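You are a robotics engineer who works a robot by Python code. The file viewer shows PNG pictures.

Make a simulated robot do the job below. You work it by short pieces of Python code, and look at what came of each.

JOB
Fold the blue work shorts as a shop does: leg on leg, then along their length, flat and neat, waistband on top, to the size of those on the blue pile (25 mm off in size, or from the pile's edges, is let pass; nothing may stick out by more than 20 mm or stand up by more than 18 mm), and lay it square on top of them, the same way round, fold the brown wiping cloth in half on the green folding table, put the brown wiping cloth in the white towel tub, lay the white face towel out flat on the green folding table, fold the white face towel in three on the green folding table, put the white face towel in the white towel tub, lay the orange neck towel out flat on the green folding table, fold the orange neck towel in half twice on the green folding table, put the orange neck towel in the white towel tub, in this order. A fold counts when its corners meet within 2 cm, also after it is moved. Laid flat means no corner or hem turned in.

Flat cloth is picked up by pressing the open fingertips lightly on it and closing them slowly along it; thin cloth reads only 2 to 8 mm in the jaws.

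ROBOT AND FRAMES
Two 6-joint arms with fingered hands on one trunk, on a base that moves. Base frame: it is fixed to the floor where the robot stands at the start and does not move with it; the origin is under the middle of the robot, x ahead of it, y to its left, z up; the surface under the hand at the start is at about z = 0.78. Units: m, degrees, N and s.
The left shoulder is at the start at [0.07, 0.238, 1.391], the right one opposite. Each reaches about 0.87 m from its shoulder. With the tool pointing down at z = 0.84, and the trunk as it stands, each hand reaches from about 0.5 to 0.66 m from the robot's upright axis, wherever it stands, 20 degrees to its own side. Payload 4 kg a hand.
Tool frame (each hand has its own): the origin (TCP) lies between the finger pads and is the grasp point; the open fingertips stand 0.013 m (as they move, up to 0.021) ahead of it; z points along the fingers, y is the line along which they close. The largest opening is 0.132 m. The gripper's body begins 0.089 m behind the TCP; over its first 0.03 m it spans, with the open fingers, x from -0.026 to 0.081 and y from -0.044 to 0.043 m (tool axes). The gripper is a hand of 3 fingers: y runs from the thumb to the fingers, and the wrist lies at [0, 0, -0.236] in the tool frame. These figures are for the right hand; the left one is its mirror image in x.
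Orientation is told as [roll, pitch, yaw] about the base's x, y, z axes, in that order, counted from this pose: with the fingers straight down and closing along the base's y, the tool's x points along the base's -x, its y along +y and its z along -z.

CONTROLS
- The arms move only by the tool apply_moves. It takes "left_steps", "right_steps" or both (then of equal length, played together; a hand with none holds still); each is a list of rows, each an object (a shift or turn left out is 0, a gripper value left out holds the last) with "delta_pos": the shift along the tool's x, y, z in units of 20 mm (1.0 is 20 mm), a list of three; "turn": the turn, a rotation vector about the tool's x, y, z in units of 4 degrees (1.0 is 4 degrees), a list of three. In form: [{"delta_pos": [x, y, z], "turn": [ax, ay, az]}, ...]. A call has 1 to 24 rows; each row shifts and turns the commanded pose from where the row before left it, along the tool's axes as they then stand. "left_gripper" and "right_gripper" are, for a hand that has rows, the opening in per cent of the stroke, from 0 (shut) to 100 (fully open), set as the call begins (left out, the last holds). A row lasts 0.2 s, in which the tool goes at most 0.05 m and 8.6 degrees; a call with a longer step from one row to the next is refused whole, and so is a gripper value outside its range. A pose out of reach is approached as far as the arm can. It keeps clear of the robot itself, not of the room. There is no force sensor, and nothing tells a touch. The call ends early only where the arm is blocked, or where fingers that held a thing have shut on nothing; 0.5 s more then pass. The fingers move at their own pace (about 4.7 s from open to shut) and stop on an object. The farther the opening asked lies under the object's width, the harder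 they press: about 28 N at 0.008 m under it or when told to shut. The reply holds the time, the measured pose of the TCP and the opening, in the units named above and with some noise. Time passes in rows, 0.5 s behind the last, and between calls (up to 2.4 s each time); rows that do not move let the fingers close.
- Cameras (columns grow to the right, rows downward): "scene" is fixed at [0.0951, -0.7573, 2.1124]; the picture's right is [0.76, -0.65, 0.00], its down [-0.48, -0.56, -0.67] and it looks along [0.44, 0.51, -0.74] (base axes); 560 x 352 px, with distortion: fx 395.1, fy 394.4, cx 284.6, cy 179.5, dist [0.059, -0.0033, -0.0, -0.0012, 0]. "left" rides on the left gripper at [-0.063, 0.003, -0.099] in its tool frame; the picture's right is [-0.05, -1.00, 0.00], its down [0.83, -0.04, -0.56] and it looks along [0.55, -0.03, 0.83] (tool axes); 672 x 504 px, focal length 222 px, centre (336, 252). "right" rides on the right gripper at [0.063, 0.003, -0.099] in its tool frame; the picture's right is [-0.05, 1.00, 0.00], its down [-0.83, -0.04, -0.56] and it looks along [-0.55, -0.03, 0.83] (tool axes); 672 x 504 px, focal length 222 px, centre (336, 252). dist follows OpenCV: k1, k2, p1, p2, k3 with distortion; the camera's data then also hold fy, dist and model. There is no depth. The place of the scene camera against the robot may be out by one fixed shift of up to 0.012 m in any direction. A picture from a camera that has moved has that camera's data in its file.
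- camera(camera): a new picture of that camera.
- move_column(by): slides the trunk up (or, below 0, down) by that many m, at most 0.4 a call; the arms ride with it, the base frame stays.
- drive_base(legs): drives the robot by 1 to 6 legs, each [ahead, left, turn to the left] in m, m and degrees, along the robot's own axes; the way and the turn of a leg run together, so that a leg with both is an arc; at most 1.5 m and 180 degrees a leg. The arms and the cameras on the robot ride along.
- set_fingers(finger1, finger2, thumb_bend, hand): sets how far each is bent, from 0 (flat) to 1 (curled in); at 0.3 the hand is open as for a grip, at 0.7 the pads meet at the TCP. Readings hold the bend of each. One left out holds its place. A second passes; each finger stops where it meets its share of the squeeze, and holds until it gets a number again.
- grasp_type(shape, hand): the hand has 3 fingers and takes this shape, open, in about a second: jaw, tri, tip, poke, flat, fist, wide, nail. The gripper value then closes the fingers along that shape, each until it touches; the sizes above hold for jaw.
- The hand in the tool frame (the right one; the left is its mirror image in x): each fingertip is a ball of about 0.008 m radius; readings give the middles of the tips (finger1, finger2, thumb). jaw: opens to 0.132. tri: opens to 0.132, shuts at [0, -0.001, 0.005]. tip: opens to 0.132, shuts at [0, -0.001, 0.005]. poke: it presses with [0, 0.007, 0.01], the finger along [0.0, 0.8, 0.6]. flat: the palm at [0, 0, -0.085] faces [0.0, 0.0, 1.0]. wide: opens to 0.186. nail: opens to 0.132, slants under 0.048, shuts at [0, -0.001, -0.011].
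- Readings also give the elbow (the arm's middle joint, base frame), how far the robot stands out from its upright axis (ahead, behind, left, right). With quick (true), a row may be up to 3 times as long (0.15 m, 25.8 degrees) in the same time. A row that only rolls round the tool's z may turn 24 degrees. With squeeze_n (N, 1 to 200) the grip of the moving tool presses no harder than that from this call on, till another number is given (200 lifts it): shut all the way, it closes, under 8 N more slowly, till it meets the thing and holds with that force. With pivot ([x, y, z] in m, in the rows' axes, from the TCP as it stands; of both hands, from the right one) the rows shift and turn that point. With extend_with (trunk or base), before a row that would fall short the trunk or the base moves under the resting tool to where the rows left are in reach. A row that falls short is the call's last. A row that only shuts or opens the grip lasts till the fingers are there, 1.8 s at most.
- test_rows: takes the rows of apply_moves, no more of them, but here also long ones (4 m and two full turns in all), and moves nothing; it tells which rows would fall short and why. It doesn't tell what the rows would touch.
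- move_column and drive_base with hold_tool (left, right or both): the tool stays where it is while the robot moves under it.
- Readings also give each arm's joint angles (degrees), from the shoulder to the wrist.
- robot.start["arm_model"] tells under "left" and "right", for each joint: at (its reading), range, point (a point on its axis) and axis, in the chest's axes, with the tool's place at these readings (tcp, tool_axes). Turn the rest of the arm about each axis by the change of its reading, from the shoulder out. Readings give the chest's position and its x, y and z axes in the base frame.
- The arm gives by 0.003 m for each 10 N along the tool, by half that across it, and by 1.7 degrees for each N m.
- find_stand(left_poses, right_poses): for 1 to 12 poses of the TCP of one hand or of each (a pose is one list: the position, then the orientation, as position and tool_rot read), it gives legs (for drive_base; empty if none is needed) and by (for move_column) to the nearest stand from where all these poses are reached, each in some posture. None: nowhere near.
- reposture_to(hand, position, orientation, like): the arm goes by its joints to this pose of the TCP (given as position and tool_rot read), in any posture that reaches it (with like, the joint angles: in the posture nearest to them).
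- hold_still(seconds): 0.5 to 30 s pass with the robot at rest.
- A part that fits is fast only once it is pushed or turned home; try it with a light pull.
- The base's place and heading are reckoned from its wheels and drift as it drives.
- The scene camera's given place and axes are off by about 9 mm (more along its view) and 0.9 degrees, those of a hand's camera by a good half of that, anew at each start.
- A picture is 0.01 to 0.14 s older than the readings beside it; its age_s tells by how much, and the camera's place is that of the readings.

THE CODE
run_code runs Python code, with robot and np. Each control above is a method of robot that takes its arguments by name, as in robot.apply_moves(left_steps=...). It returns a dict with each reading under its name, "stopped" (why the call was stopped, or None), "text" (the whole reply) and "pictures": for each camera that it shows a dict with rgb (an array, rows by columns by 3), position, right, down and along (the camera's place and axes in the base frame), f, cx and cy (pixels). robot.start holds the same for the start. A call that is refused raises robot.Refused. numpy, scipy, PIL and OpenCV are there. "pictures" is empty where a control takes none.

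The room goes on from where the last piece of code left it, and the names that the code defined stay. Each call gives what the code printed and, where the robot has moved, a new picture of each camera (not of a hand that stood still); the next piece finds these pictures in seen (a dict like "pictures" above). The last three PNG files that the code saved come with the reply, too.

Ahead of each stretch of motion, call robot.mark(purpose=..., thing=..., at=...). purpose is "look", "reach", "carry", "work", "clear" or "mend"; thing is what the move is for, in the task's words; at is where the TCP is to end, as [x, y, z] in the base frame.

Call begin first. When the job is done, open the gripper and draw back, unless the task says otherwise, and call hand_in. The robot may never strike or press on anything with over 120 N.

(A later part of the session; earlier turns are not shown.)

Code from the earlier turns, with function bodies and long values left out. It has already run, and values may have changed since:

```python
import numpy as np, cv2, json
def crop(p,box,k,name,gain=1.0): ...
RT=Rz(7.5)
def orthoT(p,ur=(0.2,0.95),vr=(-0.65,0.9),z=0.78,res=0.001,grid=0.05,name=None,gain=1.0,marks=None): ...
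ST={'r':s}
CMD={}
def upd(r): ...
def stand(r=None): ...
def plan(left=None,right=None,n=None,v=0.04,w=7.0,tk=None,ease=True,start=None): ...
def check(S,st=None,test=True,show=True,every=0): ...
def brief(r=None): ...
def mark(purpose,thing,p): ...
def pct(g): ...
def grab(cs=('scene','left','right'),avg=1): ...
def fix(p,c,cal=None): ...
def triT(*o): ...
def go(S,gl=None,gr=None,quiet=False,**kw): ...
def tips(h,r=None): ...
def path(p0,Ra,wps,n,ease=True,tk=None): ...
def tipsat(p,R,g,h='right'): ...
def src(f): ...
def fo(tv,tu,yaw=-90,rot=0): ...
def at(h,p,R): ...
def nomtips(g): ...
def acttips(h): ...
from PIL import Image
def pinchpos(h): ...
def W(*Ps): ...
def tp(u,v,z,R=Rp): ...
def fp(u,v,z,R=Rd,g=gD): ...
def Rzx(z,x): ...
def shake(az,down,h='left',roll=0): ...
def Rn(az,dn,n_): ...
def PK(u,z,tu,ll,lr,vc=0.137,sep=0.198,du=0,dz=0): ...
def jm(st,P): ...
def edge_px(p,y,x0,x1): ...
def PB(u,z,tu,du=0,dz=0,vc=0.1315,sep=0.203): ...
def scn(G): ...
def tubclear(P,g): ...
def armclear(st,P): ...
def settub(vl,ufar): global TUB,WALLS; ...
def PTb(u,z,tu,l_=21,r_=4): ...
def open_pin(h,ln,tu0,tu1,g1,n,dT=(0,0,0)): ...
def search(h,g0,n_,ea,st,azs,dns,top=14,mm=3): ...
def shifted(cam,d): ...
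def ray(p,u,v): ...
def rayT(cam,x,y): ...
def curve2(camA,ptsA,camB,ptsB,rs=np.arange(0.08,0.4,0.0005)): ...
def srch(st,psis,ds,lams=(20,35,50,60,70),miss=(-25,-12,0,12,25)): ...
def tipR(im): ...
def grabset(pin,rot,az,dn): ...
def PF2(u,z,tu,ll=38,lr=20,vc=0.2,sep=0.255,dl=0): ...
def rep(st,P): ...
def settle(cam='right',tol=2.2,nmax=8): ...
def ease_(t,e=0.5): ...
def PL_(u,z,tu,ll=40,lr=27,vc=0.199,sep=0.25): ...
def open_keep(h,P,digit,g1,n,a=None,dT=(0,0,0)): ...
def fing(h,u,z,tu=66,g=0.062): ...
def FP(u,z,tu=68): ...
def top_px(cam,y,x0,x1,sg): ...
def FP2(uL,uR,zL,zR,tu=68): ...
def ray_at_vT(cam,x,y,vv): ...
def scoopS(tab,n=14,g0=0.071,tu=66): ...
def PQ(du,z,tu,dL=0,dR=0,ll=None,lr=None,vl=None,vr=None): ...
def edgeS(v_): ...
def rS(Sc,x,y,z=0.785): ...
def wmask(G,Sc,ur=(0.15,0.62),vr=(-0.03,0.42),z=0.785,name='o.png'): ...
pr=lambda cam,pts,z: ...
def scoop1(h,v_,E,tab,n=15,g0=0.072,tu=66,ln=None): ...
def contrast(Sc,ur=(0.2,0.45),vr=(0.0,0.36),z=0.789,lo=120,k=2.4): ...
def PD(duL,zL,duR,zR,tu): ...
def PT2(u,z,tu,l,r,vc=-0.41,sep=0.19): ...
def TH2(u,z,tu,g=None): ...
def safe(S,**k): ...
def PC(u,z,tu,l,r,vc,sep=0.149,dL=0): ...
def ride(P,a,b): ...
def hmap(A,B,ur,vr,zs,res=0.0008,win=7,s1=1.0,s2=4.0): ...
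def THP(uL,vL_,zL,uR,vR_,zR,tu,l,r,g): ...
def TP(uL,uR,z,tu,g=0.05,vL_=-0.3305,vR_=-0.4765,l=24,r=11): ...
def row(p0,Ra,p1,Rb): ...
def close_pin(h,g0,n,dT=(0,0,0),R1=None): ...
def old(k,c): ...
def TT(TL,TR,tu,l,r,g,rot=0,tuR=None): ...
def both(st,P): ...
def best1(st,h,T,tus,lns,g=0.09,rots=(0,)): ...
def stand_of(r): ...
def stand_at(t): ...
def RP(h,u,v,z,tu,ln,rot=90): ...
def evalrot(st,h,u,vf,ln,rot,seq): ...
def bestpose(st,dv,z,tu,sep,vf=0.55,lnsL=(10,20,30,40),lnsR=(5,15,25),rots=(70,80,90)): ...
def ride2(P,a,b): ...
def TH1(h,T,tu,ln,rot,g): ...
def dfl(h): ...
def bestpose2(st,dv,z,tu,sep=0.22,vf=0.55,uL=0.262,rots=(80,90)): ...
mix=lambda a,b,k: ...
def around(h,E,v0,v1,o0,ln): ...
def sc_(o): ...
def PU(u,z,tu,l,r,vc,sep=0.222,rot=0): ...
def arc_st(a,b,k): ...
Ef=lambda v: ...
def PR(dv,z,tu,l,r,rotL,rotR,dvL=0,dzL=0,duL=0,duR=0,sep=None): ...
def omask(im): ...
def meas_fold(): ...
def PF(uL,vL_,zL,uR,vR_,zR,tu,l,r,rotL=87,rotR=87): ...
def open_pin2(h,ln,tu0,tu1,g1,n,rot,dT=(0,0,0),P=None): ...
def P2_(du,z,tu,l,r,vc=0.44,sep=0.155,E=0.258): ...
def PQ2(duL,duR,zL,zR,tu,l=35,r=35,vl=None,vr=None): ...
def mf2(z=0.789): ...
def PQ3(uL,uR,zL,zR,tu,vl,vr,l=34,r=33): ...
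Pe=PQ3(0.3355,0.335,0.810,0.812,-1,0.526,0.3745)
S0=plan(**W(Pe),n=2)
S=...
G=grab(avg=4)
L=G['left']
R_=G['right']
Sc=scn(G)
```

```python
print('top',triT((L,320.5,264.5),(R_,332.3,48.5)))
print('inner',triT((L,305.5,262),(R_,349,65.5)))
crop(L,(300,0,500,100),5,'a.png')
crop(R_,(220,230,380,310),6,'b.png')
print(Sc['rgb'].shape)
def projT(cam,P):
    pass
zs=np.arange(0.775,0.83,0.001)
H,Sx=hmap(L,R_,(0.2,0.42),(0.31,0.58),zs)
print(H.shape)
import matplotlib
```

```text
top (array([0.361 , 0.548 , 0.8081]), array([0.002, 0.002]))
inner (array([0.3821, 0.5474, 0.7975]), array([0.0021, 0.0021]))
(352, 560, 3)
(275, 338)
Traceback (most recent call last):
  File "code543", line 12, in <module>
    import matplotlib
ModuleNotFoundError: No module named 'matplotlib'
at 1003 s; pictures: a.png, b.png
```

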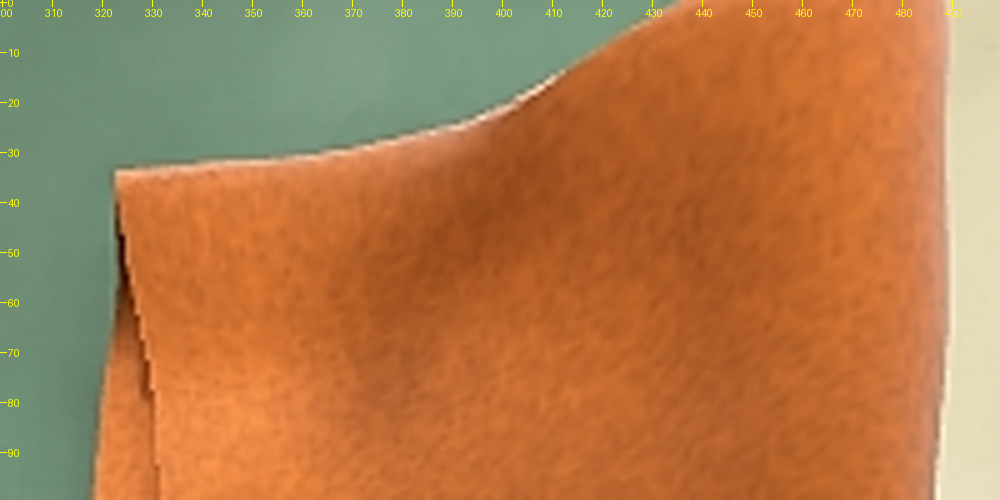

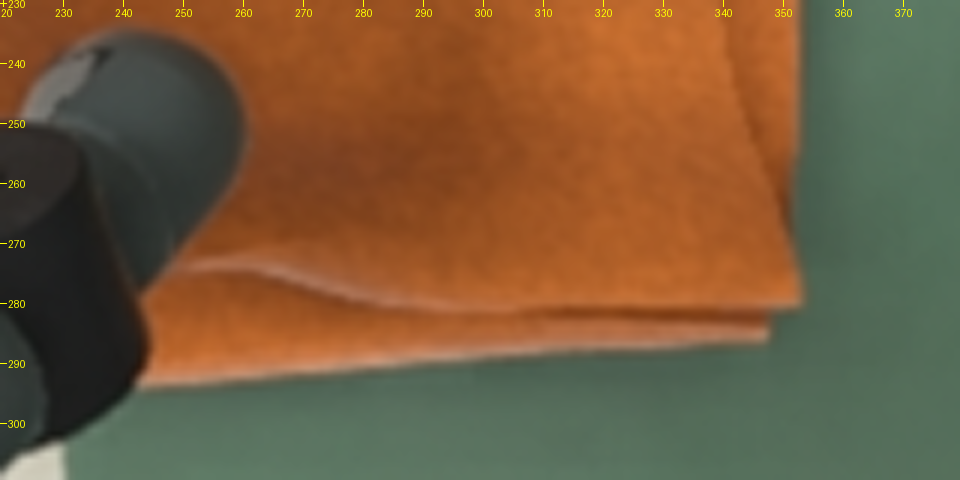

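```python
zs=np.arange(0.775,0.835,0.001)
H,Sx=hmap(L,R_,(0.2,0.42),(0.31,0.58),zs)
O=orthoT(L,(0.2,0.42),(0.31,0.58),z=0.80,res=0.0008,grid=0.02)
print(O.shape)
c=cv2.applyColorMap(np.clip((H-0.78)/0.05*255,0,255).astype(np.uint8),cv2.COLORMAP_JET)[:,:,::-1].copy(); c[Sx<0.3]=0
Image.fromarray(np.hstack([O,c])).resize((676*2,275*2)).save('a.png')
us=np.arange(0.24,0.39,0.01); vs=np.arange(0.55,0.335,-0.015)
print('v\\u ',' '.join('%4d'%(u*1000+.5) for u in us))
for v in vs:
    print('%.3f'%v,' '.join(('%4d'%round((H[int((0.42-u)/0.0008),int((0.58-v)/0.0008)]-0.781)*1000)) if Sx[int((0.42-u)/0.0008),int((0.58-v)/0.0008)]>0.35 else '   .' for u in us))
```

```text
(275, 338, 3)
v\u   240  250  260  270  280  290  300  310  320  330  340  350  360  370  380  390
0.550    .    .    .    .    .    .   14   23   23   23   24   24    .   14   14    .
0.535    .    .   33   32    .    .   23   23    .   24   25    .    .    .    .    .
0.520    .    .    .    .   42    .    .    .    .    .    .    .    .    .    .    .
0.505   13   40    .    .    .    .    .    .    .    .    .    .    .    .    .    .
0.490   28   33   50    .    .    .    .    .    .    .    .    .    .    .    .    .
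0.475   43   43   53    .    .    .    .    .    .    .   53   53   53   50   46   34
0.460    7   42   53    .    .    .    .    .    .    .   53   53   51   47   43   34
0.445   30   36   52    .    .    .    .    .    .    .    .   53   52   50   42   33
0.430   31   44   53    .    .    .    .    .    .    .    .    .   53   53   49   46
0.415   41   50   51    .    .    .    .    .    .    .    .    .   53   53    .    .
0.400   49   52   51    .    .    .    .    .    .    .    .    .    .   47   46    .
0.385   32    .    .    .    .    .    .   26    .    .    .    .    .    .    .    .
0.370   20    .    .    .    .    .   35   30   29   -6    .    .    .   -2    .    .
0.355    .    .    .    .    .    .    .    .   26   28   29   31    .   10   10    .
0.340    .    .    .    .    .    .    .   18   18   19   21   22   32   32    .    .
at 1003 s; pictures: a.png
```

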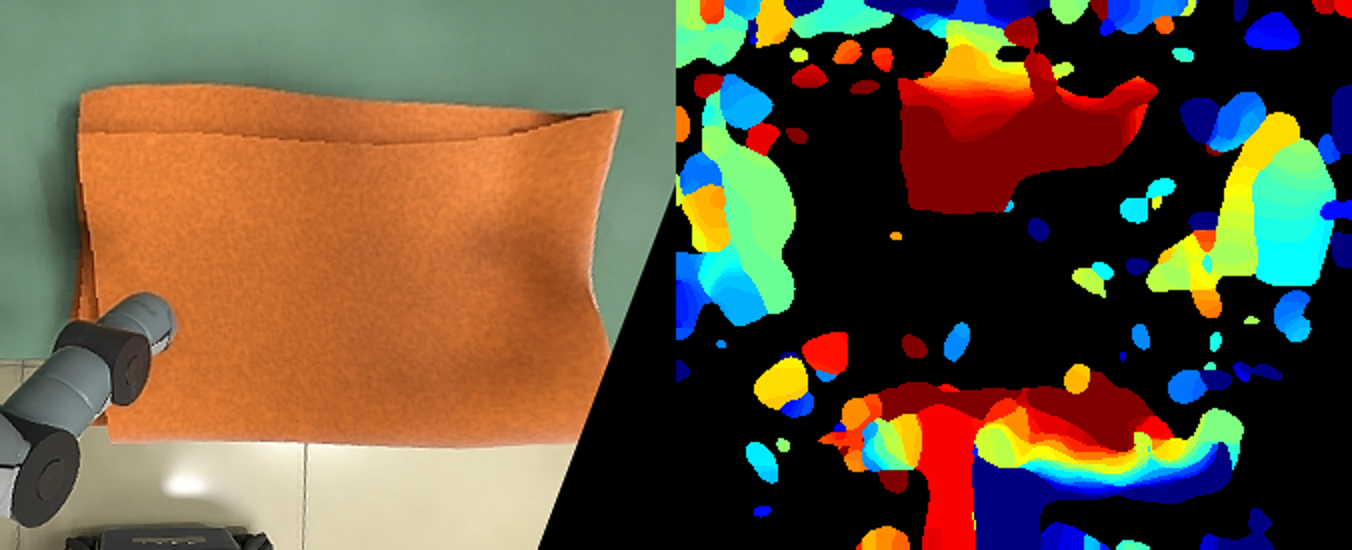

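```python
zs=np.arange(0.775,0.88,0.001)
H,Sx=hmap(L,R_,(0.2,0.42),(0.31,0.58),zs)
c=cv2.applyColorMap(np.clip((H-0.78)/0.1*255,0,255).astype(np.uint8),cv2.COLORMAP_JET)[:,:,::-1].copy(); c[Sx<0.3]=0
Image.fromarray(np.hstack([O,c])).resize((676*2,275*2)).save('a.png')
print('v\\u ',' '.join('%4d'%(u*1000+.5) for u in us))
for v in vs:
    print('%.3f'%v,' '.join(('%4d'%round((H[int((0.42-u)/0.0008),int((0.58-v)/0.0008)]-0.781)*1000)) if Sx[int((0.42-u)/0.0008),int((0.58-v)/0.0008)]>0.35 else '   .' for u in us))
Image.fromarray(Sc['rgb']).resize((1120,704),Image.BICUBIC).save('b.png')
print(L['position'],R_['position'])
```

```text
v\u   240  250  260  270  280  290  300  310  320  330  340  350  360  370  380  390
0.550    .    .    .    .    .    .   14   23   23   23   24   24    .   14   14    .
0.535    .    .   33   32    .    .   23   23    .   24   25    .    .    .    .    .
0.520    .    .    .    .   42    .    .    .    .    .    .    .    .    .   90   89
0.505   13   40    .    .    .    .    .    .    .    .    .    .    .   78   85    .
0.490   28   33   50    .    .    .    .    .    .   77   72   70   67   66   59    .
0.475   43   43   53    .    .    .    .    .    .   75   62   58   54   50   46   92
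0.460    7   42   58   93    .    .    .    .   98   73   64   57   51   47   43   34
0.445   30   36   66   83    .    .    .    .   97   81   72   61   52   50   42   33
0.430   31   44   64   92    .    .    .    .    .    .    .   67   62   57   49   46
0.415   41   50   68   58    .    .    .   62    .    .    .   65   62   55    .    .
0.400   49   52   63    .    .    .    .    .    .    .    .    .    .   47   46    .
0.385   32    .    .    .    .    .    .   26    .    .    .    .    .    .   87    .
0.370   20    .    .    .    .    .   35   30   29   -6    .    .    .   -2    .    .
0.355    .    .    .    .    .    .    .    .   26   28   29   31    .   10   67   66
0.340    .    .    .    .    .    .    .   18   18   19   21   22   32   32    .    .
[0.20493164 0.56781135 0.98669996] [0.22996501 0.40799558 0.98553597]
at 1003 s; pictures: a.png, b.png
```

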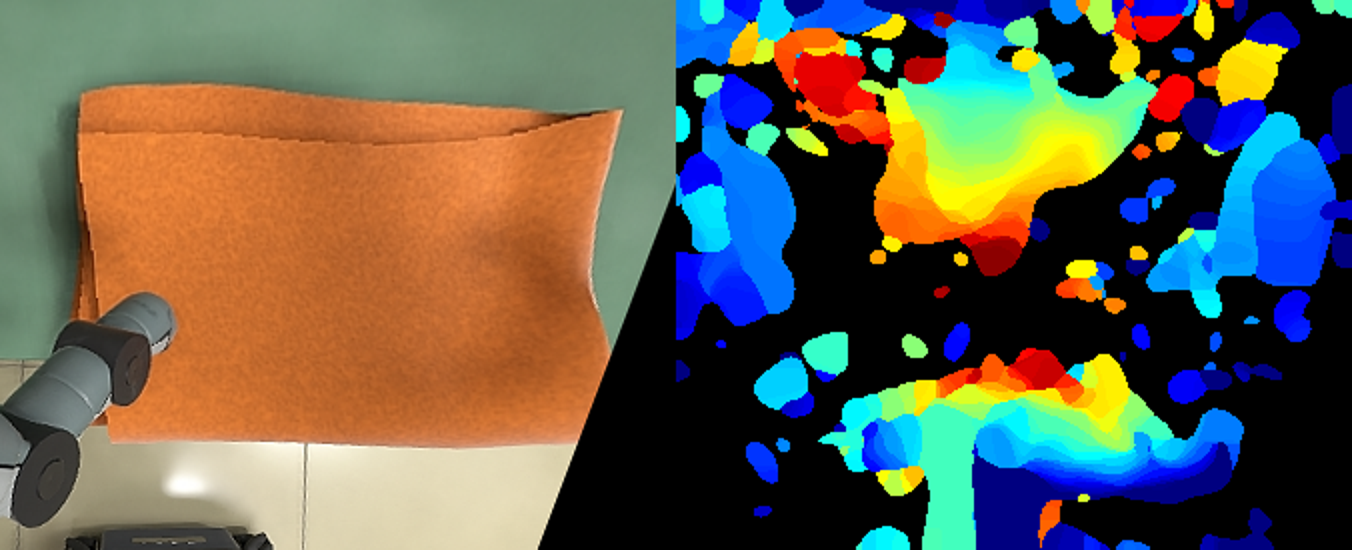

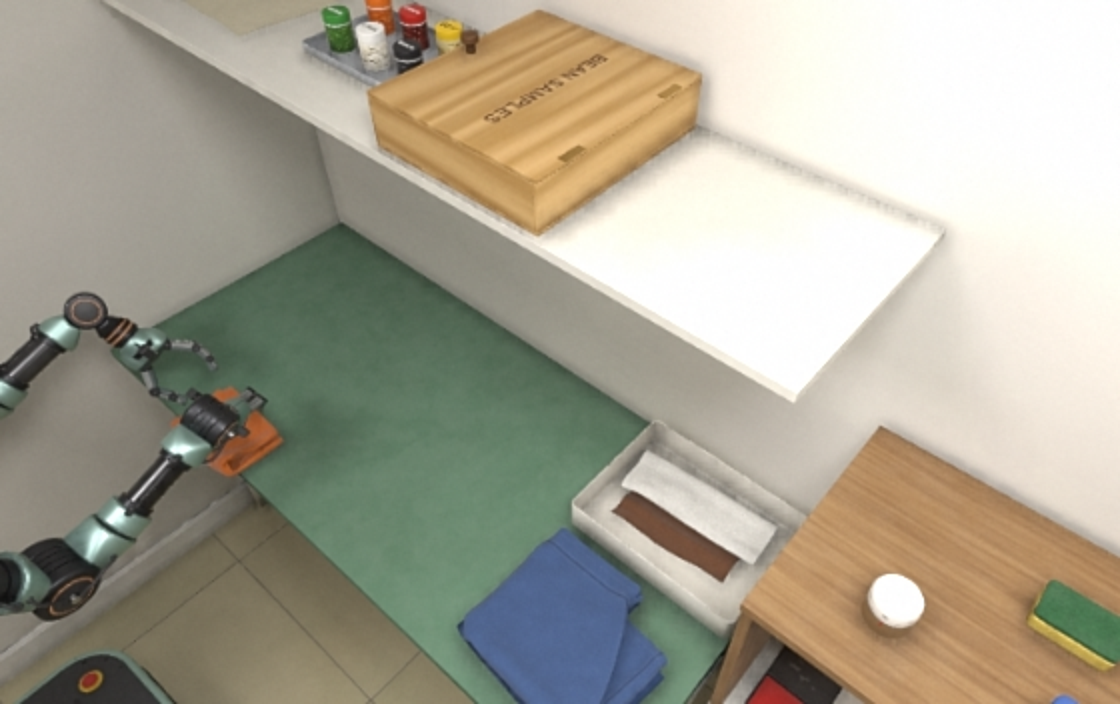

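```python
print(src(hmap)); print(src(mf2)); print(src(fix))
def hmap2(A,B,ur,vr,zs,dus,res=0.0008,win=6,s1=0.8,s2=3.0):
    best=None; out=[]
    for du in dus:
        B2=dict(B); B2['position']=np.array(B['position'])+RT@np.array([du,0,0])
        sc=[]
        for z in zs:
            ims=[]
            for c in (A,B2):
                o3=orthoT(c,ur,vr,z=z,res=res,grid=10).astype(np.float32)
                m=((o3[...,0]>o3[...,1]*1.35)&(o3[...,0]>60)).astype(np.uint8)
                m=cv2.erode(m,np.ones((7,7)))
                o=o3.mean(2)
                d=cv2.GaussianBlur(o,(0,0),s1)-cv2.GaussianBlur(o,(0,0),s2); d=np.clip(d,-2.5,2.5)*m; ims.append(d)
            a,b=ims; f=lambda x:cv2.GaussianBlur(x,(0,0),win)
            sc.append(f(a*b)/np.sqrt((f(a*a)+0.05)*(f(b*b)+0.05)))
        sc=np.array(sc); out.append((du,zs[sc.argmax(0)],sc.max(0)))
        print(round(du,4),(sc.max(0)>0.45).mean().round(3))
    return out
oo=hmap2(L,R_,(0.2,0.42),(0.31,0.58),np.arange(0.78,0.84,0.001),np.arange(-0.006,0.0061,0.001))
```

```text
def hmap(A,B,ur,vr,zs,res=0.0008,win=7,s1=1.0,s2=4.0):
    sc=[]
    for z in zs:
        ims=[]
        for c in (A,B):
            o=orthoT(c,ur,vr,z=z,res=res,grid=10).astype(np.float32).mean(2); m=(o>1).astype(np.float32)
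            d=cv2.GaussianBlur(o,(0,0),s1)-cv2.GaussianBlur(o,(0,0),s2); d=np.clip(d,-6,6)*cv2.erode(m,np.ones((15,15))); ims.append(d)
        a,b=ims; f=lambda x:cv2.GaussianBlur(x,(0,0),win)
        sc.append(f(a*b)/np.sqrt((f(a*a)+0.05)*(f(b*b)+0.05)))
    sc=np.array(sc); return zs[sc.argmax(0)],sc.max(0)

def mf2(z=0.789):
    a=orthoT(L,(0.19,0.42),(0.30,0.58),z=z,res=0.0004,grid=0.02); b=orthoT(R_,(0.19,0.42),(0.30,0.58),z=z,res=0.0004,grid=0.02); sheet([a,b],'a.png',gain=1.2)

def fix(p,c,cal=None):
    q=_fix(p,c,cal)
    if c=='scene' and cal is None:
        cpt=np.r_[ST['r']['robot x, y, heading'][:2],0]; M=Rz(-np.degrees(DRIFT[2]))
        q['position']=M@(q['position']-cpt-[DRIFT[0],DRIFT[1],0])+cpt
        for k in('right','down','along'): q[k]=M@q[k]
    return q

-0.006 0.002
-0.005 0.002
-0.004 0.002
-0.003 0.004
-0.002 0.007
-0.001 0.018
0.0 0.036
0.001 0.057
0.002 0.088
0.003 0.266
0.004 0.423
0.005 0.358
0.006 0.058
at 1003 s; pictures: none, as the robot has not moved
```

```python
du_,H,Sx=oo[10]
c=cv2.applyColorMap(np.clip((H-0.78)/0.05*255,0,255).astype(np.uint8),cv2.COLORMAP_JET)[:,:,::-1].copy(); c[Sx<0.3]=0
Image.fromarray(np.hstack([O,c])).resize((676*2,275*2)).save('a.png')
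print('v\\u ',' '.join('%4d'%(u*1000+.5) for u in us))
for v in vs:
    print('%.3f'%v,' '.join(('%4d'%round((H[int((0.42-u)/0.0008),int((0.58-v)/0.0008)]-0.781)*1000)) if Sx[int((0.42-u)/0.0008),int((0.58-v)/0.0008)]>0.35 else '   .' for u in us))
crop(Sc,(70,180,160,250),11,'b.png',gain=1.2)
```

```text
v\u   240  250  260  270  280  290  300  310  320  330  340  350  360  370  380  390
0.550    .    .    .    .    .    .    .    .    .    .   23   23   24   13   13    .
0.535    .    .    .    .    .    .   22   22   22   22   23   23   24   17   18   18
0.520   19   20   22    .    .    .    .   22   21   21   21   22   23   18   18   17
0.505   13   20   21   22   21   21   21   20   20   20   21   22   23   17   17   17
0.490   20   21   21   21   21   20   20   20   20   20   21   22   22   17   17   17
0.475   20   21   21   21   20   20   20   20   20   20   21   22   23   17   17   18
0.460   21   22   22   21   20   20   20   20   20   20   21   22   23   17   17   17
0.445   21   22   22   21   20   20   20   20   20   20   22   23   23   18   17    .
0.430   23   23   23   22   20   20   20   20   20   20   21   22   22   17   17    .
0.415   14   25   25   22   20   20   20   20   20   20   21   22   22   17   17    .
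0.400   12   27   27    .   21   20   20   20   20   20   21   22   22   17   17    .
0.385   31   32    .    .    .    .   21   20   20   20   21   22   23   18   18    .
0.370    .    .    .    .    .    .   32   25   25   25   25   25   27   27    .    .
0.355    .    .    .    .    .    .    .    .   27   29    .   32   32   33    .    .
0.340    .    .    .    .    .    .    .   17   15    .    .   21    .    .    .    .
at 1003 s; pictures: a.png, b.png
```

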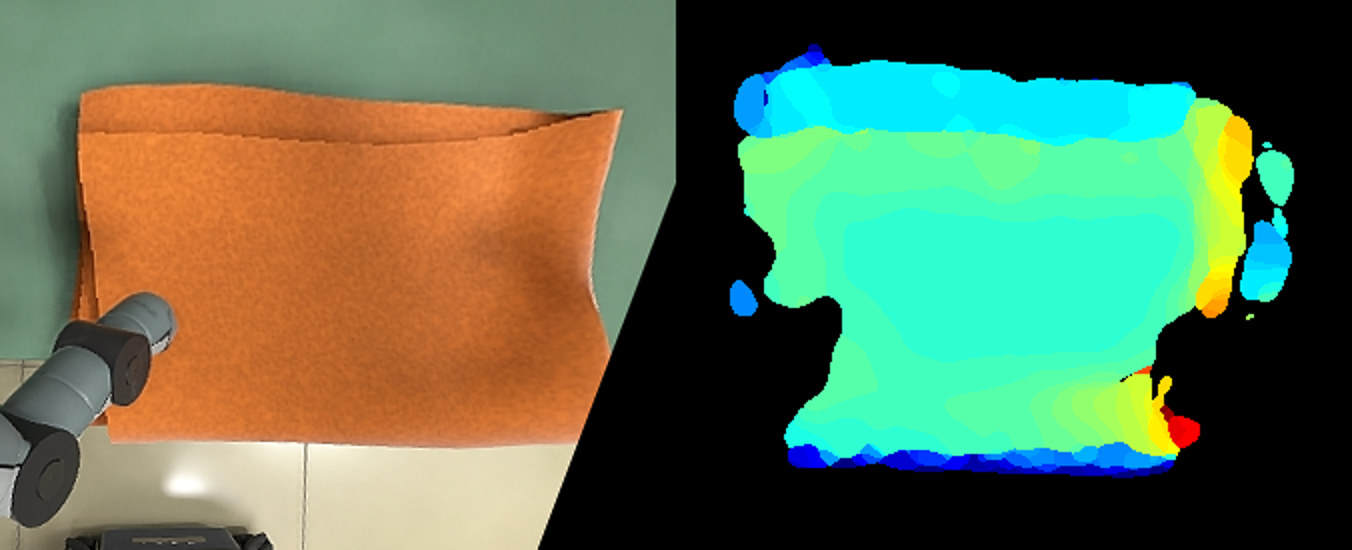

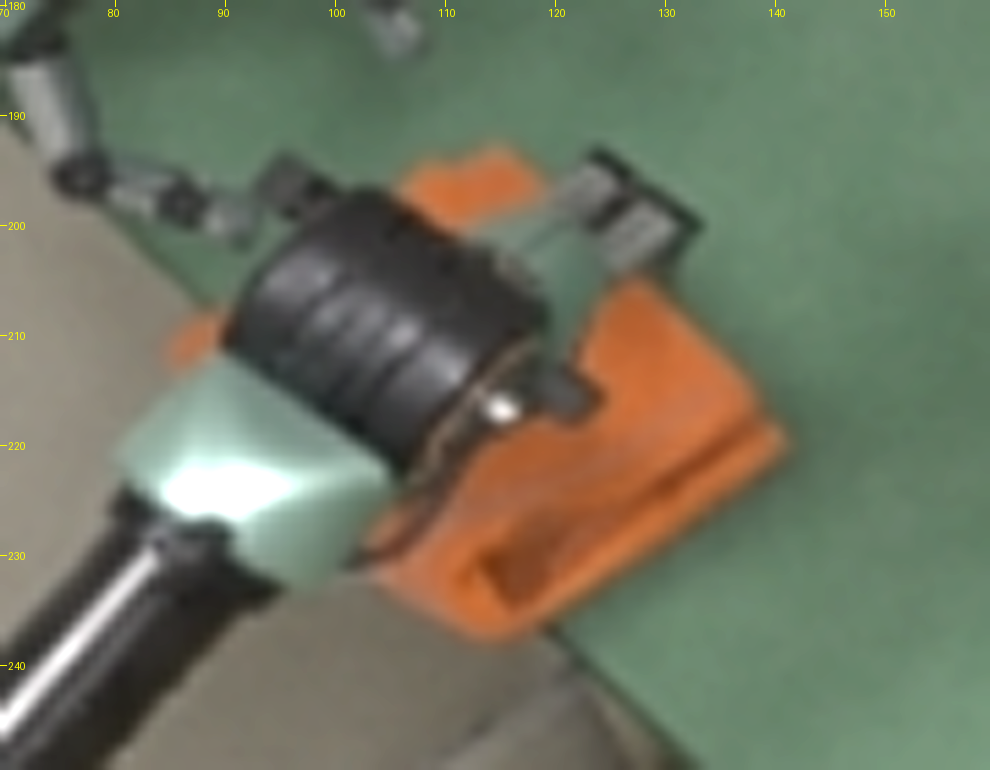

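```python
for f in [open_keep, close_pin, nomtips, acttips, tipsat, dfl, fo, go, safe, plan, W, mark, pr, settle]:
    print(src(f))
B2=dict(R_); B2['position']=np.array(R_['position'])+RT@np.array([0.004,0,0])
Ht,St=hmap(L,B2,(0.40,0.50),(0.40,0.50),np.arange(0.765,0.80,0.001),win=15,s1=2,s2=10)
print(np.percentile(Ht[St>0.5],[10,50,90]),(St>0.5).mean())
print(tips)
```

```text
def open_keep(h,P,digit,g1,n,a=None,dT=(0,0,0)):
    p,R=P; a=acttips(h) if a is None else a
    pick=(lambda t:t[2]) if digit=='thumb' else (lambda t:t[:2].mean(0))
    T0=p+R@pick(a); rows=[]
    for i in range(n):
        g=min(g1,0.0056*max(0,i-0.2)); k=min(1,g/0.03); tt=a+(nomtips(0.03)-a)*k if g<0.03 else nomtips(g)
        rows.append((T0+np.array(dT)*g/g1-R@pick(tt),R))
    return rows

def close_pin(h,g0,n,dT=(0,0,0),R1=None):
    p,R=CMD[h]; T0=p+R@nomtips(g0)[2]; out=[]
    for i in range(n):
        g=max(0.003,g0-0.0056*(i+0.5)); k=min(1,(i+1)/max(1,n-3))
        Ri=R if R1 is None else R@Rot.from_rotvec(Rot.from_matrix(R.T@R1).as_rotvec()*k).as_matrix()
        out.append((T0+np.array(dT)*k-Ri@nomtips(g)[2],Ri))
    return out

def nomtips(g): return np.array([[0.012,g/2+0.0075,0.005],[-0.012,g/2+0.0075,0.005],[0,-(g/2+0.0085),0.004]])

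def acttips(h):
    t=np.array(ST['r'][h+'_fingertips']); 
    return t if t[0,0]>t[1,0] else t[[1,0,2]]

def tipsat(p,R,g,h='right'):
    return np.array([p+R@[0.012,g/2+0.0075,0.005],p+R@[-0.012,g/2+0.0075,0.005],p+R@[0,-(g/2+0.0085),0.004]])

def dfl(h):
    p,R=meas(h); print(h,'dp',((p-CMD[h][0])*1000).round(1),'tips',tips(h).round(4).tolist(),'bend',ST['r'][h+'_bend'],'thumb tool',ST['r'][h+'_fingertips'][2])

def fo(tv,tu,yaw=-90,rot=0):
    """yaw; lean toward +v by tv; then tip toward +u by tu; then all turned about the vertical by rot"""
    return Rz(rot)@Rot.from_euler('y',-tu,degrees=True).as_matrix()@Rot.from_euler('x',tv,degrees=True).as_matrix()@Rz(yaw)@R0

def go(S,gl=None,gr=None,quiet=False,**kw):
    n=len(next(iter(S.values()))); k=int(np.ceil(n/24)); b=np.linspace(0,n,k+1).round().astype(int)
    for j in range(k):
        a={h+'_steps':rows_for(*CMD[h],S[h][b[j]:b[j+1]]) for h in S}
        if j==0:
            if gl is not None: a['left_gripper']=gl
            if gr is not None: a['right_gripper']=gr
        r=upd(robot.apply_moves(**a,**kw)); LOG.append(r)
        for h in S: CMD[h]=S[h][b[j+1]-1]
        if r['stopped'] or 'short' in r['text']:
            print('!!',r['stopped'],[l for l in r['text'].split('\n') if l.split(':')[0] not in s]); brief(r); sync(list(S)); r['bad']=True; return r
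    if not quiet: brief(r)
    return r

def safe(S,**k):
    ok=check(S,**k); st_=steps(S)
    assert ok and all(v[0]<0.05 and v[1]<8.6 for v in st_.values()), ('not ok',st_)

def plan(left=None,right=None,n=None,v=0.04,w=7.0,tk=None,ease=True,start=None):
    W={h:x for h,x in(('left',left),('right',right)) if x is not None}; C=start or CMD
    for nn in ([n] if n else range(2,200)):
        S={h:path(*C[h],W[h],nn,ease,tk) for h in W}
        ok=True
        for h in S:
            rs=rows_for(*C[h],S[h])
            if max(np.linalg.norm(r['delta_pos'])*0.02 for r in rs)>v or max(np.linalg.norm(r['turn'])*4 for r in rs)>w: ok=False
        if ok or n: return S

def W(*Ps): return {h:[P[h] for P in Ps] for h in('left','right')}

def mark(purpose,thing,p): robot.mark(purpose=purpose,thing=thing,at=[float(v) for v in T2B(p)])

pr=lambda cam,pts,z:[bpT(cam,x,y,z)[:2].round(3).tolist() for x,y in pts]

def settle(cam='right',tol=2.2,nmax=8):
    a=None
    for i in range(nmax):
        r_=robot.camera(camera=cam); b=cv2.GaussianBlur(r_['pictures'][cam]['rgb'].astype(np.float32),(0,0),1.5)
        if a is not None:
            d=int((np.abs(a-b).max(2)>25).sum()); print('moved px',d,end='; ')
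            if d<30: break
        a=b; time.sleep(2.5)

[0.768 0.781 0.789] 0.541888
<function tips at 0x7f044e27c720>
at 1003 s; pictures: none, as the robot has not moved
```

```python
print(ST['r']['left_fingertips'],ST['r']['left_bend'],ST['r']['left_opening'] if 'left_opening' in ST['r'] else [k for k in ST['r']])
def PIN(F,dz_thumb,g,ln,rot=0):
    # lower (outer) finger centre at F ; thumb dz higher
    best=None
    for tu in np.arange(-15,15,0.25):
        R=fo(-ln,tu,rot=rot); t=np.array([R@x for x in nomtips(g)]); i=int(np.argmin(t[:2,2]))
        e=abs(t[2,2]-t[i,2]-dz_thumb)
        if best is None or e<best[0]: best=(e,tu,R,i,t)
    e,tu,R,i,t=best; p=np.array(F)-t[i]
    return (p,R),tu,(p+t).round(4)
for ln in (34,25):
    P,tu,T=PIN((0.378,0.535,0.815),0.005,0.034,ln); print(ln,tu,T.tolist())
    S=plan(left=[P],v=0.02,w=5); print(len(S['left']))
    try: safe(S)
    except AssertionError as e: print(e)
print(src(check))
```

```text
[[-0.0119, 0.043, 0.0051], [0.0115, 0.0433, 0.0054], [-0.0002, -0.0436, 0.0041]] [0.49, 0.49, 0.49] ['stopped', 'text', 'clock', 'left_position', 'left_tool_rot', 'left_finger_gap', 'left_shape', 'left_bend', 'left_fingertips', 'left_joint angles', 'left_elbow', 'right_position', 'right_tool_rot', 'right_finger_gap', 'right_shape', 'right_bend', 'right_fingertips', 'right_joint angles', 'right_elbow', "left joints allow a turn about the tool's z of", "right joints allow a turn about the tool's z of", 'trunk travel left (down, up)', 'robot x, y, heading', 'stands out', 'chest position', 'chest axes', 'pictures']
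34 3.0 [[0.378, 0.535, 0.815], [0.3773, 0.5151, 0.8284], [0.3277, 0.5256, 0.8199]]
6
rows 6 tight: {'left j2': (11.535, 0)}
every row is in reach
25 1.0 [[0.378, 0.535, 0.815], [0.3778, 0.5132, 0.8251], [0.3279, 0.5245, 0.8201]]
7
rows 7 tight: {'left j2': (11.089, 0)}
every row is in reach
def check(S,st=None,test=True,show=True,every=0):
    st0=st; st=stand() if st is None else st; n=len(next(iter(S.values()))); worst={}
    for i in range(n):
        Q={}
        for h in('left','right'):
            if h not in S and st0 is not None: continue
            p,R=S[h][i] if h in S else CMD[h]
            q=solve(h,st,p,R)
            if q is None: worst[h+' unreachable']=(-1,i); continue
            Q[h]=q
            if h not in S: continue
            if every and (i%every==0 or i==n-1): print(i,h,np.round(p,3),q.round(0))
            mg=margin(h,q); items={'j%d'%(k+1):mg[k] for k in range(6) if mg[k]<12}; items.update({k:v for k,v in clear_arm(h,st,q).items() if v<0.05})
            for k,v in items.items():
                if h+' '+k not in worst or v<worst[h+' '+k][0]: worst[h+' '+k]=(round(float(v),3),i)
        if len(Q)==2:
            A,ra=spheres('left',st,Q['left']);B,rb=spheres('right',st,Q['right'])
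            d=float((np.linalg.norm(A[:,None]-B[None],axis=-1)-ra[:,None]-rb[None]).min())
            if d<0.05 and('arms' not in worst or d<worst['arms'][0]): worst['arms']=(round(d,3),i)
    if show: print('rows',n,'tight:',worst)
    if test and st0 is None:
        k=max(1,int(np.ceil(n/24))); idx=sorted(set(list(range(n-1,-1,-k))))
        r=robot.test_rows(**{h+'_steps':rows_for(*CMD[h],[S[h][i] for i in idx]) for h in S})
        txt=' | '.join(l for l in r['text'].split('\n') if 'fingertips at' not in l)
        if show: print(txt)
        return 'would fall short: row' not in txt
at 1003 s; pictures: scene
```

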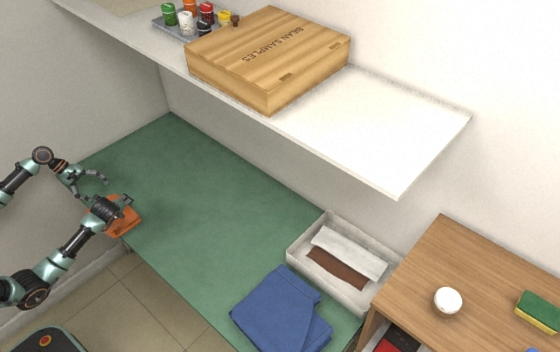

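```python
P,tu,T=PIN((0.378,0.535,0.816),0.005,0.034,30)
S=plan(left=[P],n=8); safe(S)
mark('reach','orange neck towel, top corner',P[0])
go(S,gl=pct(0.034))
dfl('left')
G=grab(avg=3); L=G['left']; R_=G['right']
crop(L,(250,170,430,310),5,'a.png'); crop(R_,(250,0,430,140),5,'b.png')
```

```text
rows 8 tight: {'left j2': (11.219, 0)}
every row is in reach
left at [0.3523 0.5271 0.8253] off cmd mm [-0.8  0.  -0.1] gap 0.0333 bend [0.6, 0.6, 0.6] q [50.7, -2.6, 0.0, 37.9, 28.4, -86.3, -1.5]
right at [0.3214 0.3734 0.8792] off cmd mm [-1.3  0.4 -0.2] gap 0.0694 bend [0.49, 0.49, 0.48] q [25.5, -7.7, 0.0, 85.8, 24.8, -86.6, -0.1]
stand [-0.304  0.419  1.6    1.249] clock 1005.9 stopped None
left dp [-0.8  0.  -0.1] tips [[0.377, 0.5139, 0.8271], [0.3775, 0.5345, 0.8147], [0.3272, 0.5249, 0.8206]] bend [0.6, 0.6, 0.6] thumb tool [-0.0002, -0.0253, 0.0044]
at 1006 s; pictures: scene, left, a.png, b.png
```

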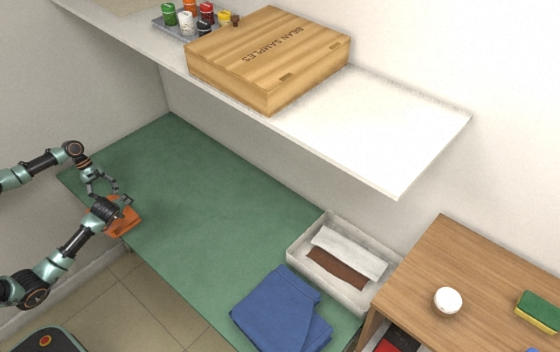

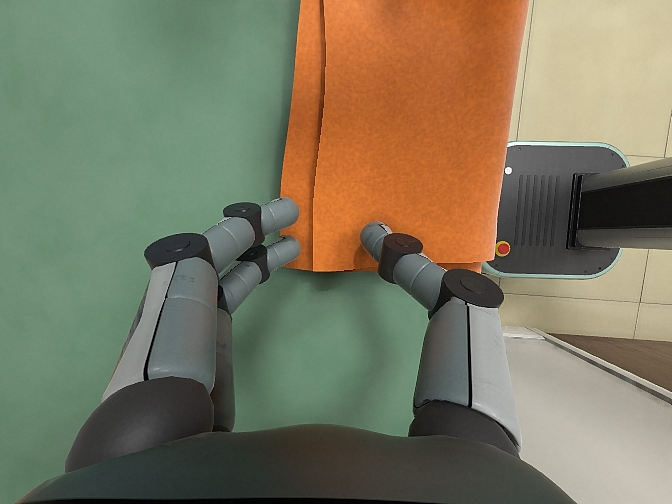

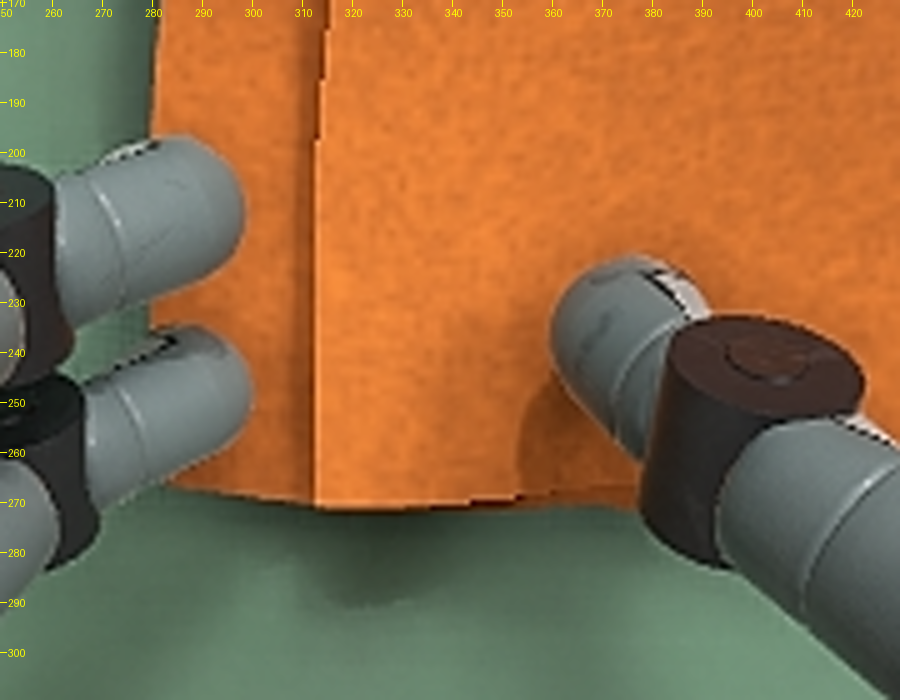

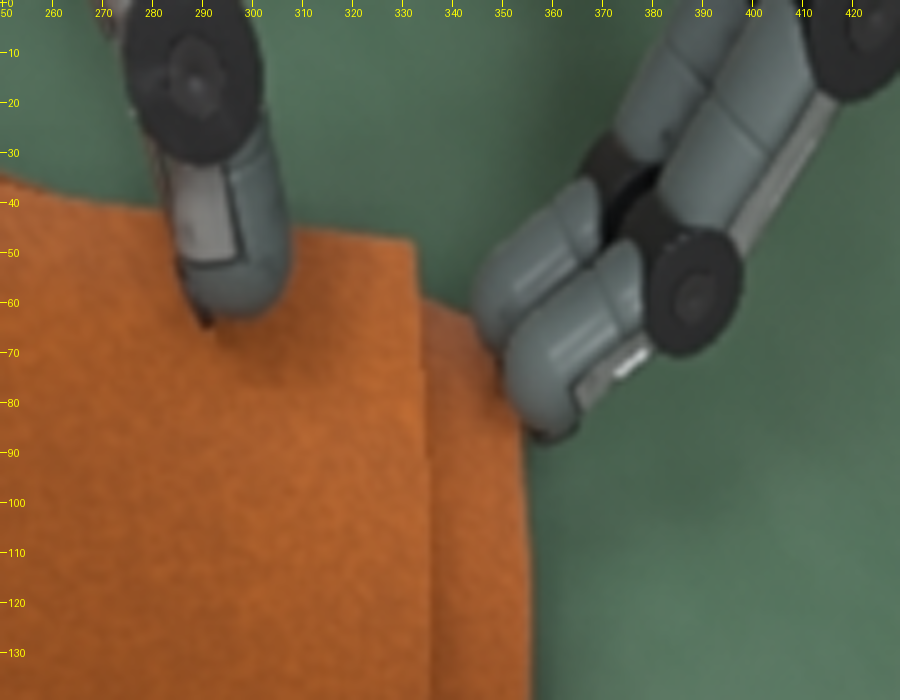

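```python
print('finger',pr(L,[(287,248)],0.8147),'thumb',pr(L,[(373.5,235)],0.8206))
print('C edge',pr(L,[(279,235),(283,266)],0.798),'D edge',pr(L,[(312.5,240),(312.5,270.5)],0.804))
print('top',triT((L,312.5,270.5),(R_,332.3,48)))
```

```text
finger [[0.378, 0.534]] thumb [[0.329, 0.525]]
C edge [[0.388, 0.527], [0.384, 0.548]] D edge [[0.365, 0.529], [0.364, 0.549]]
top (array([0.3616, 0.5493, 0.8058]), array([0.0022, 0.0022]))
at 1006 s; pictures: none, as the robot has not moved
```

```python
P,tu,T=PIN((0.3815,0.534,0.8025),0.004,0.034,30)
S=plan(left=[P],n=5); safe(S)
mark('work','orange neck towel: even up the top corner',P[0])
go(S); dfl('left')
G=grab(avg=3); L=G['left']; R_=G['right']
crop(L,(250,170,430,310),5,'a.png'); crop(R_,(250,0,430,140),5,'b.png')
```

```text
rows 5 tight: {}
every row is in reach
left at [0.3561 0.5262 0.8118] off cmd mm [-0.3  0.1  0.4] gap 0.0333 bend [0.6, 0.6, 0.6] q [52.3, -2.6, 0.0, 32.3, 28.8, -82.3, -3.8]
right at [0.3215 0.3734 0.8792] off cmd mm [-1.2  0.4 -0.2] gap 0.0694 bend [0.49, 0.49, 0.48] q [25.5, -7.7, 0.0, 85.8, 24.8, -86.6, -0.1]
stand [-0.304  0.419  1.6    1.249] clock 1007.2 stopped None
left dp [-0.3  0.1  0.4] tips [[0.3808, 0.513, 0.8139], [0.3814, 0.5336, 0.8015], [0.3309, 0.5235, 0.8072]] bend [0.6, 0.6, 0.6] thumb tool [-0.0008, -0.0254, 0.0042]
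at 1007 s; pictures: scene, left, a.png, b.png
```

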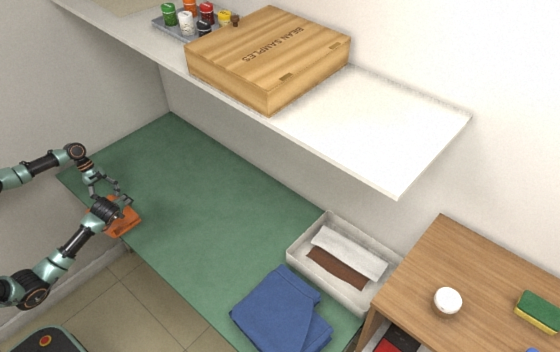

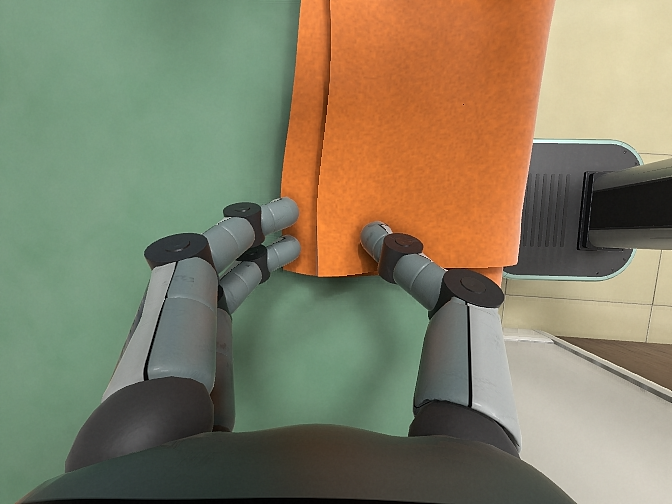

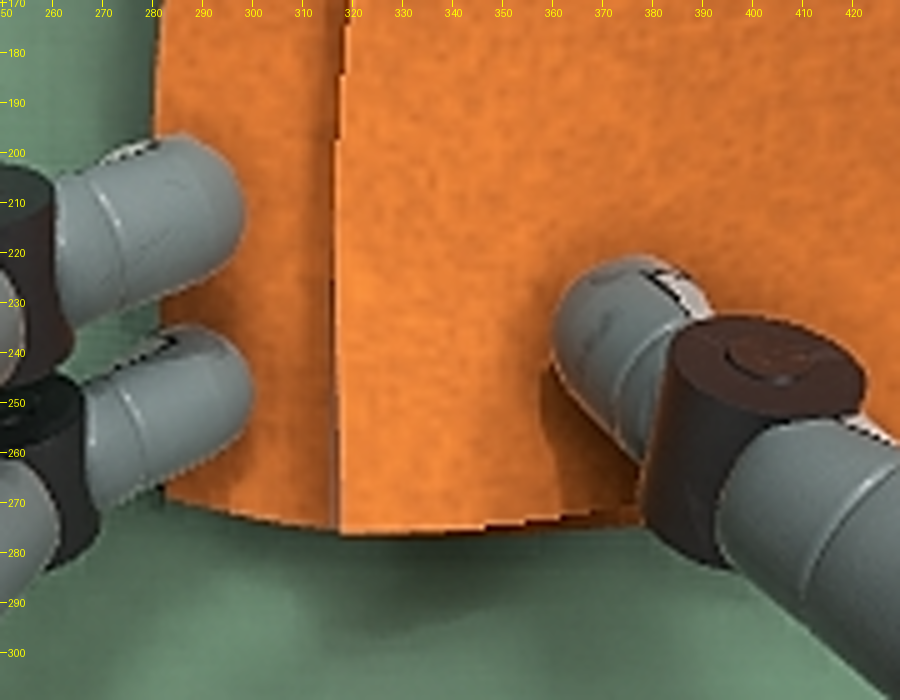

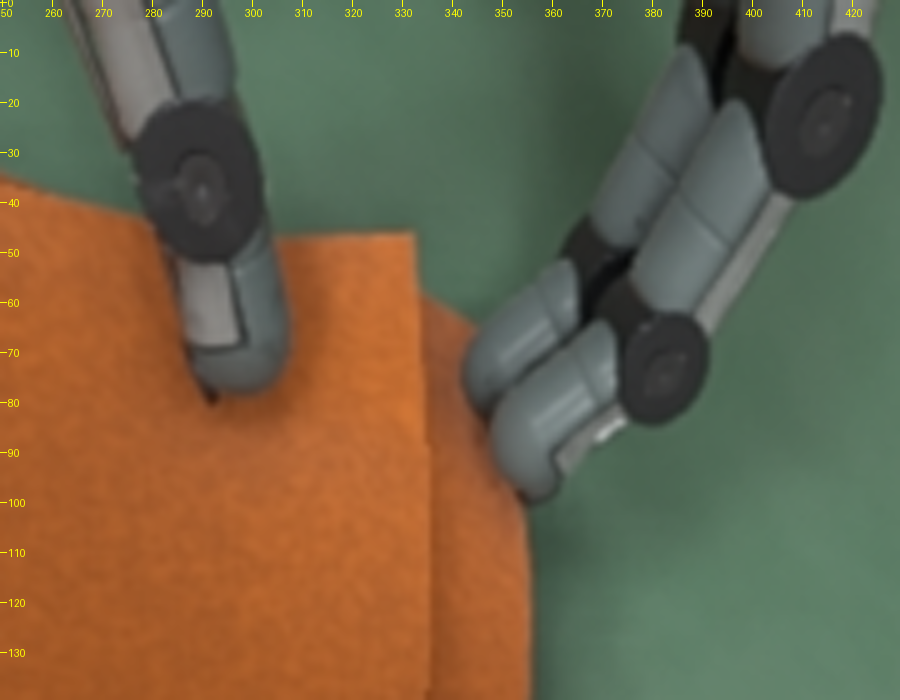

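```python
r=upd(robot.set_fingers(hand='left',thumb_bend=0.66)); brief(r); dfl('left')
G=grab(avg=3); L=G['left']; R_=G['right']
crop(L,(250,170,430,310),5,'a.png'); crop(R_,(250,0,430,140),5,'b.png')
```

```text
left at [0.3557 0.5263 0.8115] off cmd mm [-0.7  0.2  0.1] gap 0.0282 bend [0.6, 0.6, 0.66] q [52.3, -2.6, 0.0, 32.3, 28.8, -82.4, -3.8]
right at [0.3215 0.3734 0.8792] off cmd mm [-1.2  0.4 -0.2] gap 0.0694 bend [0.49, 0.49, 0.48] q [25.5, -7.7, 0.0, 85.7, 24.8, -86.6, -0.1]
stand [-0.304  0.419  1.6    1.249] clock 1008.1 stopped None
left dp [-0.7  0.2  0.1] tips [[0.3804, 0.5131, 0.8135], [0.381, 0.5336, 0.8012], [0.3396, 0.5246, 0.8067]] bend [0.6, 0.6, 0.66] thumb tool [0.0005, -0.0164, 0.0043]
at 1008 s; pictures: scene, left, a.png, b.png
```

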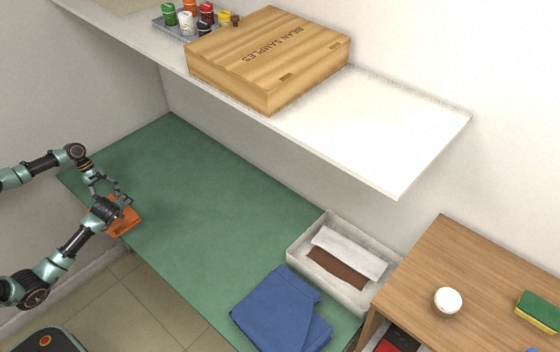

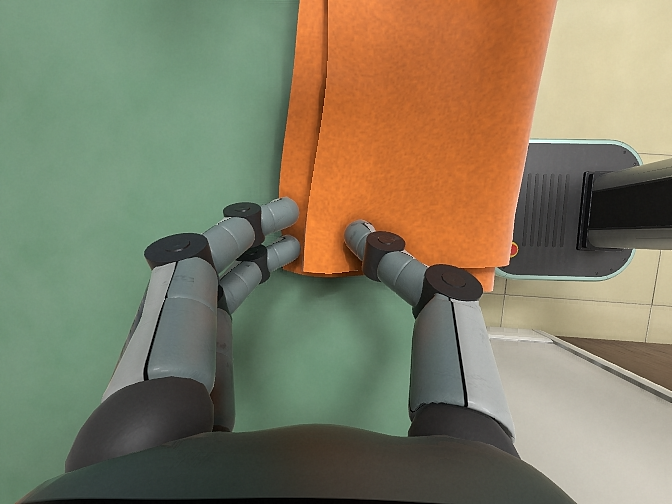

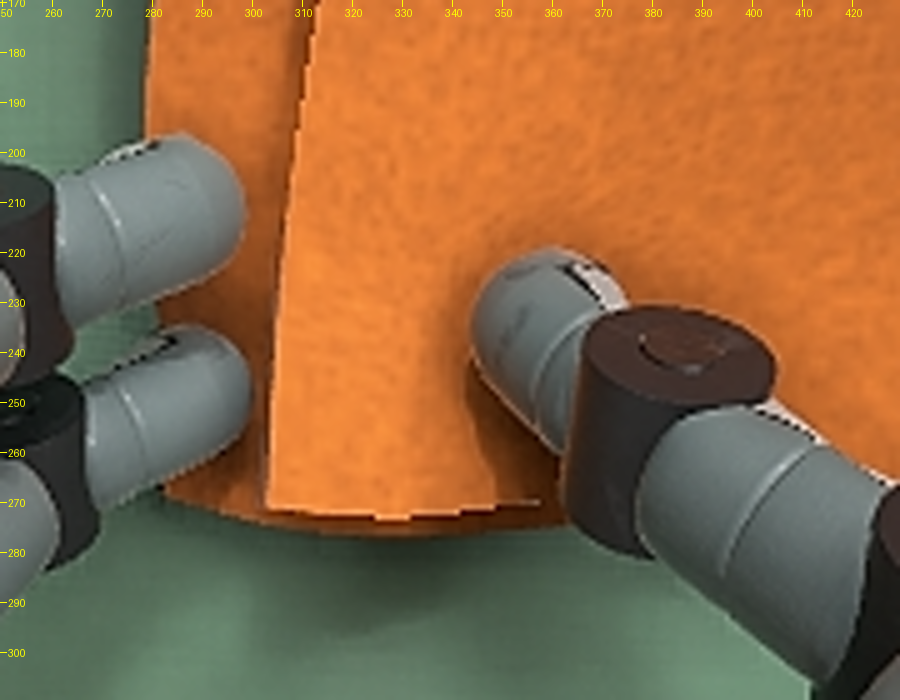

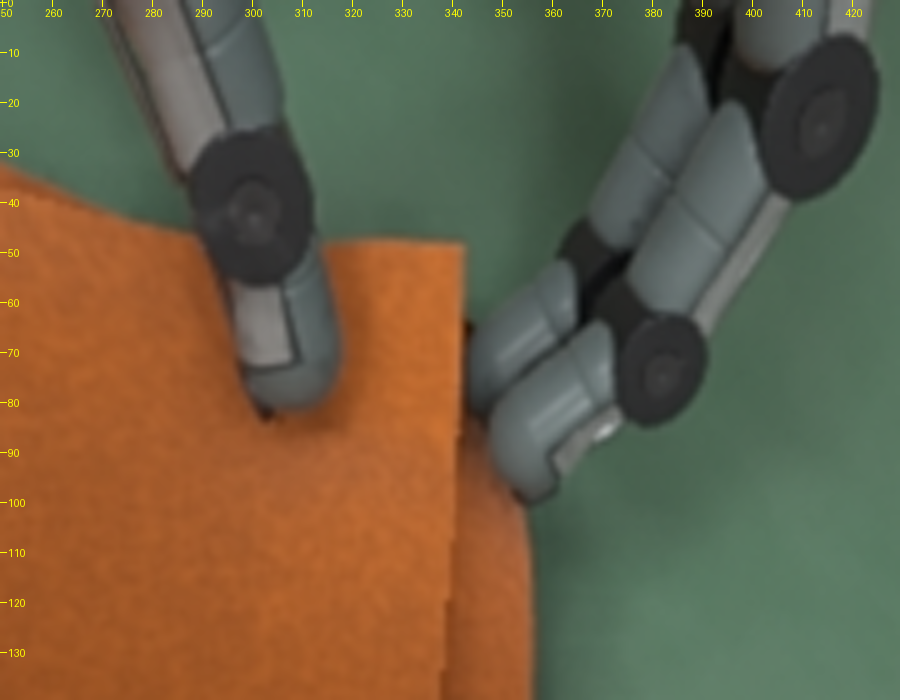

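```python
p,R=CMD['left']
S=plan(left=[(p+[0,0,0.012],R),(p+[-0.01,0,0.05],fo(-32,12))],n=7); safe(S)
mark('clear','orange neck towel',S['left'][-1][0])
go(S); dfl('left')
G=grab(avg=3); L=G['left']; R_=G['right']
crop(L,(250,170,430,310),5,'a.png'); crop(R_,(250,0,430,140),5,'b.png')
```

```text
rows 7 tight: {}
every row is in reach
left at [0.3454 0.5265 0.8615] off cmd mm [-1.1  0.4  0.1] gap 0.0275 bend [0.6, 0.6, 0.66] q [39.3, -2.2, 0.0, 63.0, 30.6, -90.3, 0.0]
right at [0.3215 0.3734 0.8792] off cmd mm [-1.2  0.4 -0.2] gap 0.0694 bend [0.49, 0.49, 0.48] q [25.5, -7.7, 0.0, 85.7, 24.8, -86.6, -0.1]
stand [-0.304  0.419  1.6    1.249] clock 1010.0 stopped None
left dp [-1.1  0.4  0.1] tips [[0.3694, 0.5136, 0.8679], [0.372, 0.5336, 0.855], [0.3305, 0.5235, 0.8546]] bend [0.6, 0.6, 0.66] thumb tool [-0.0006, -0.016, 0.0047]
at 1010 s; pictures: scene, left, a.png, b.png
```

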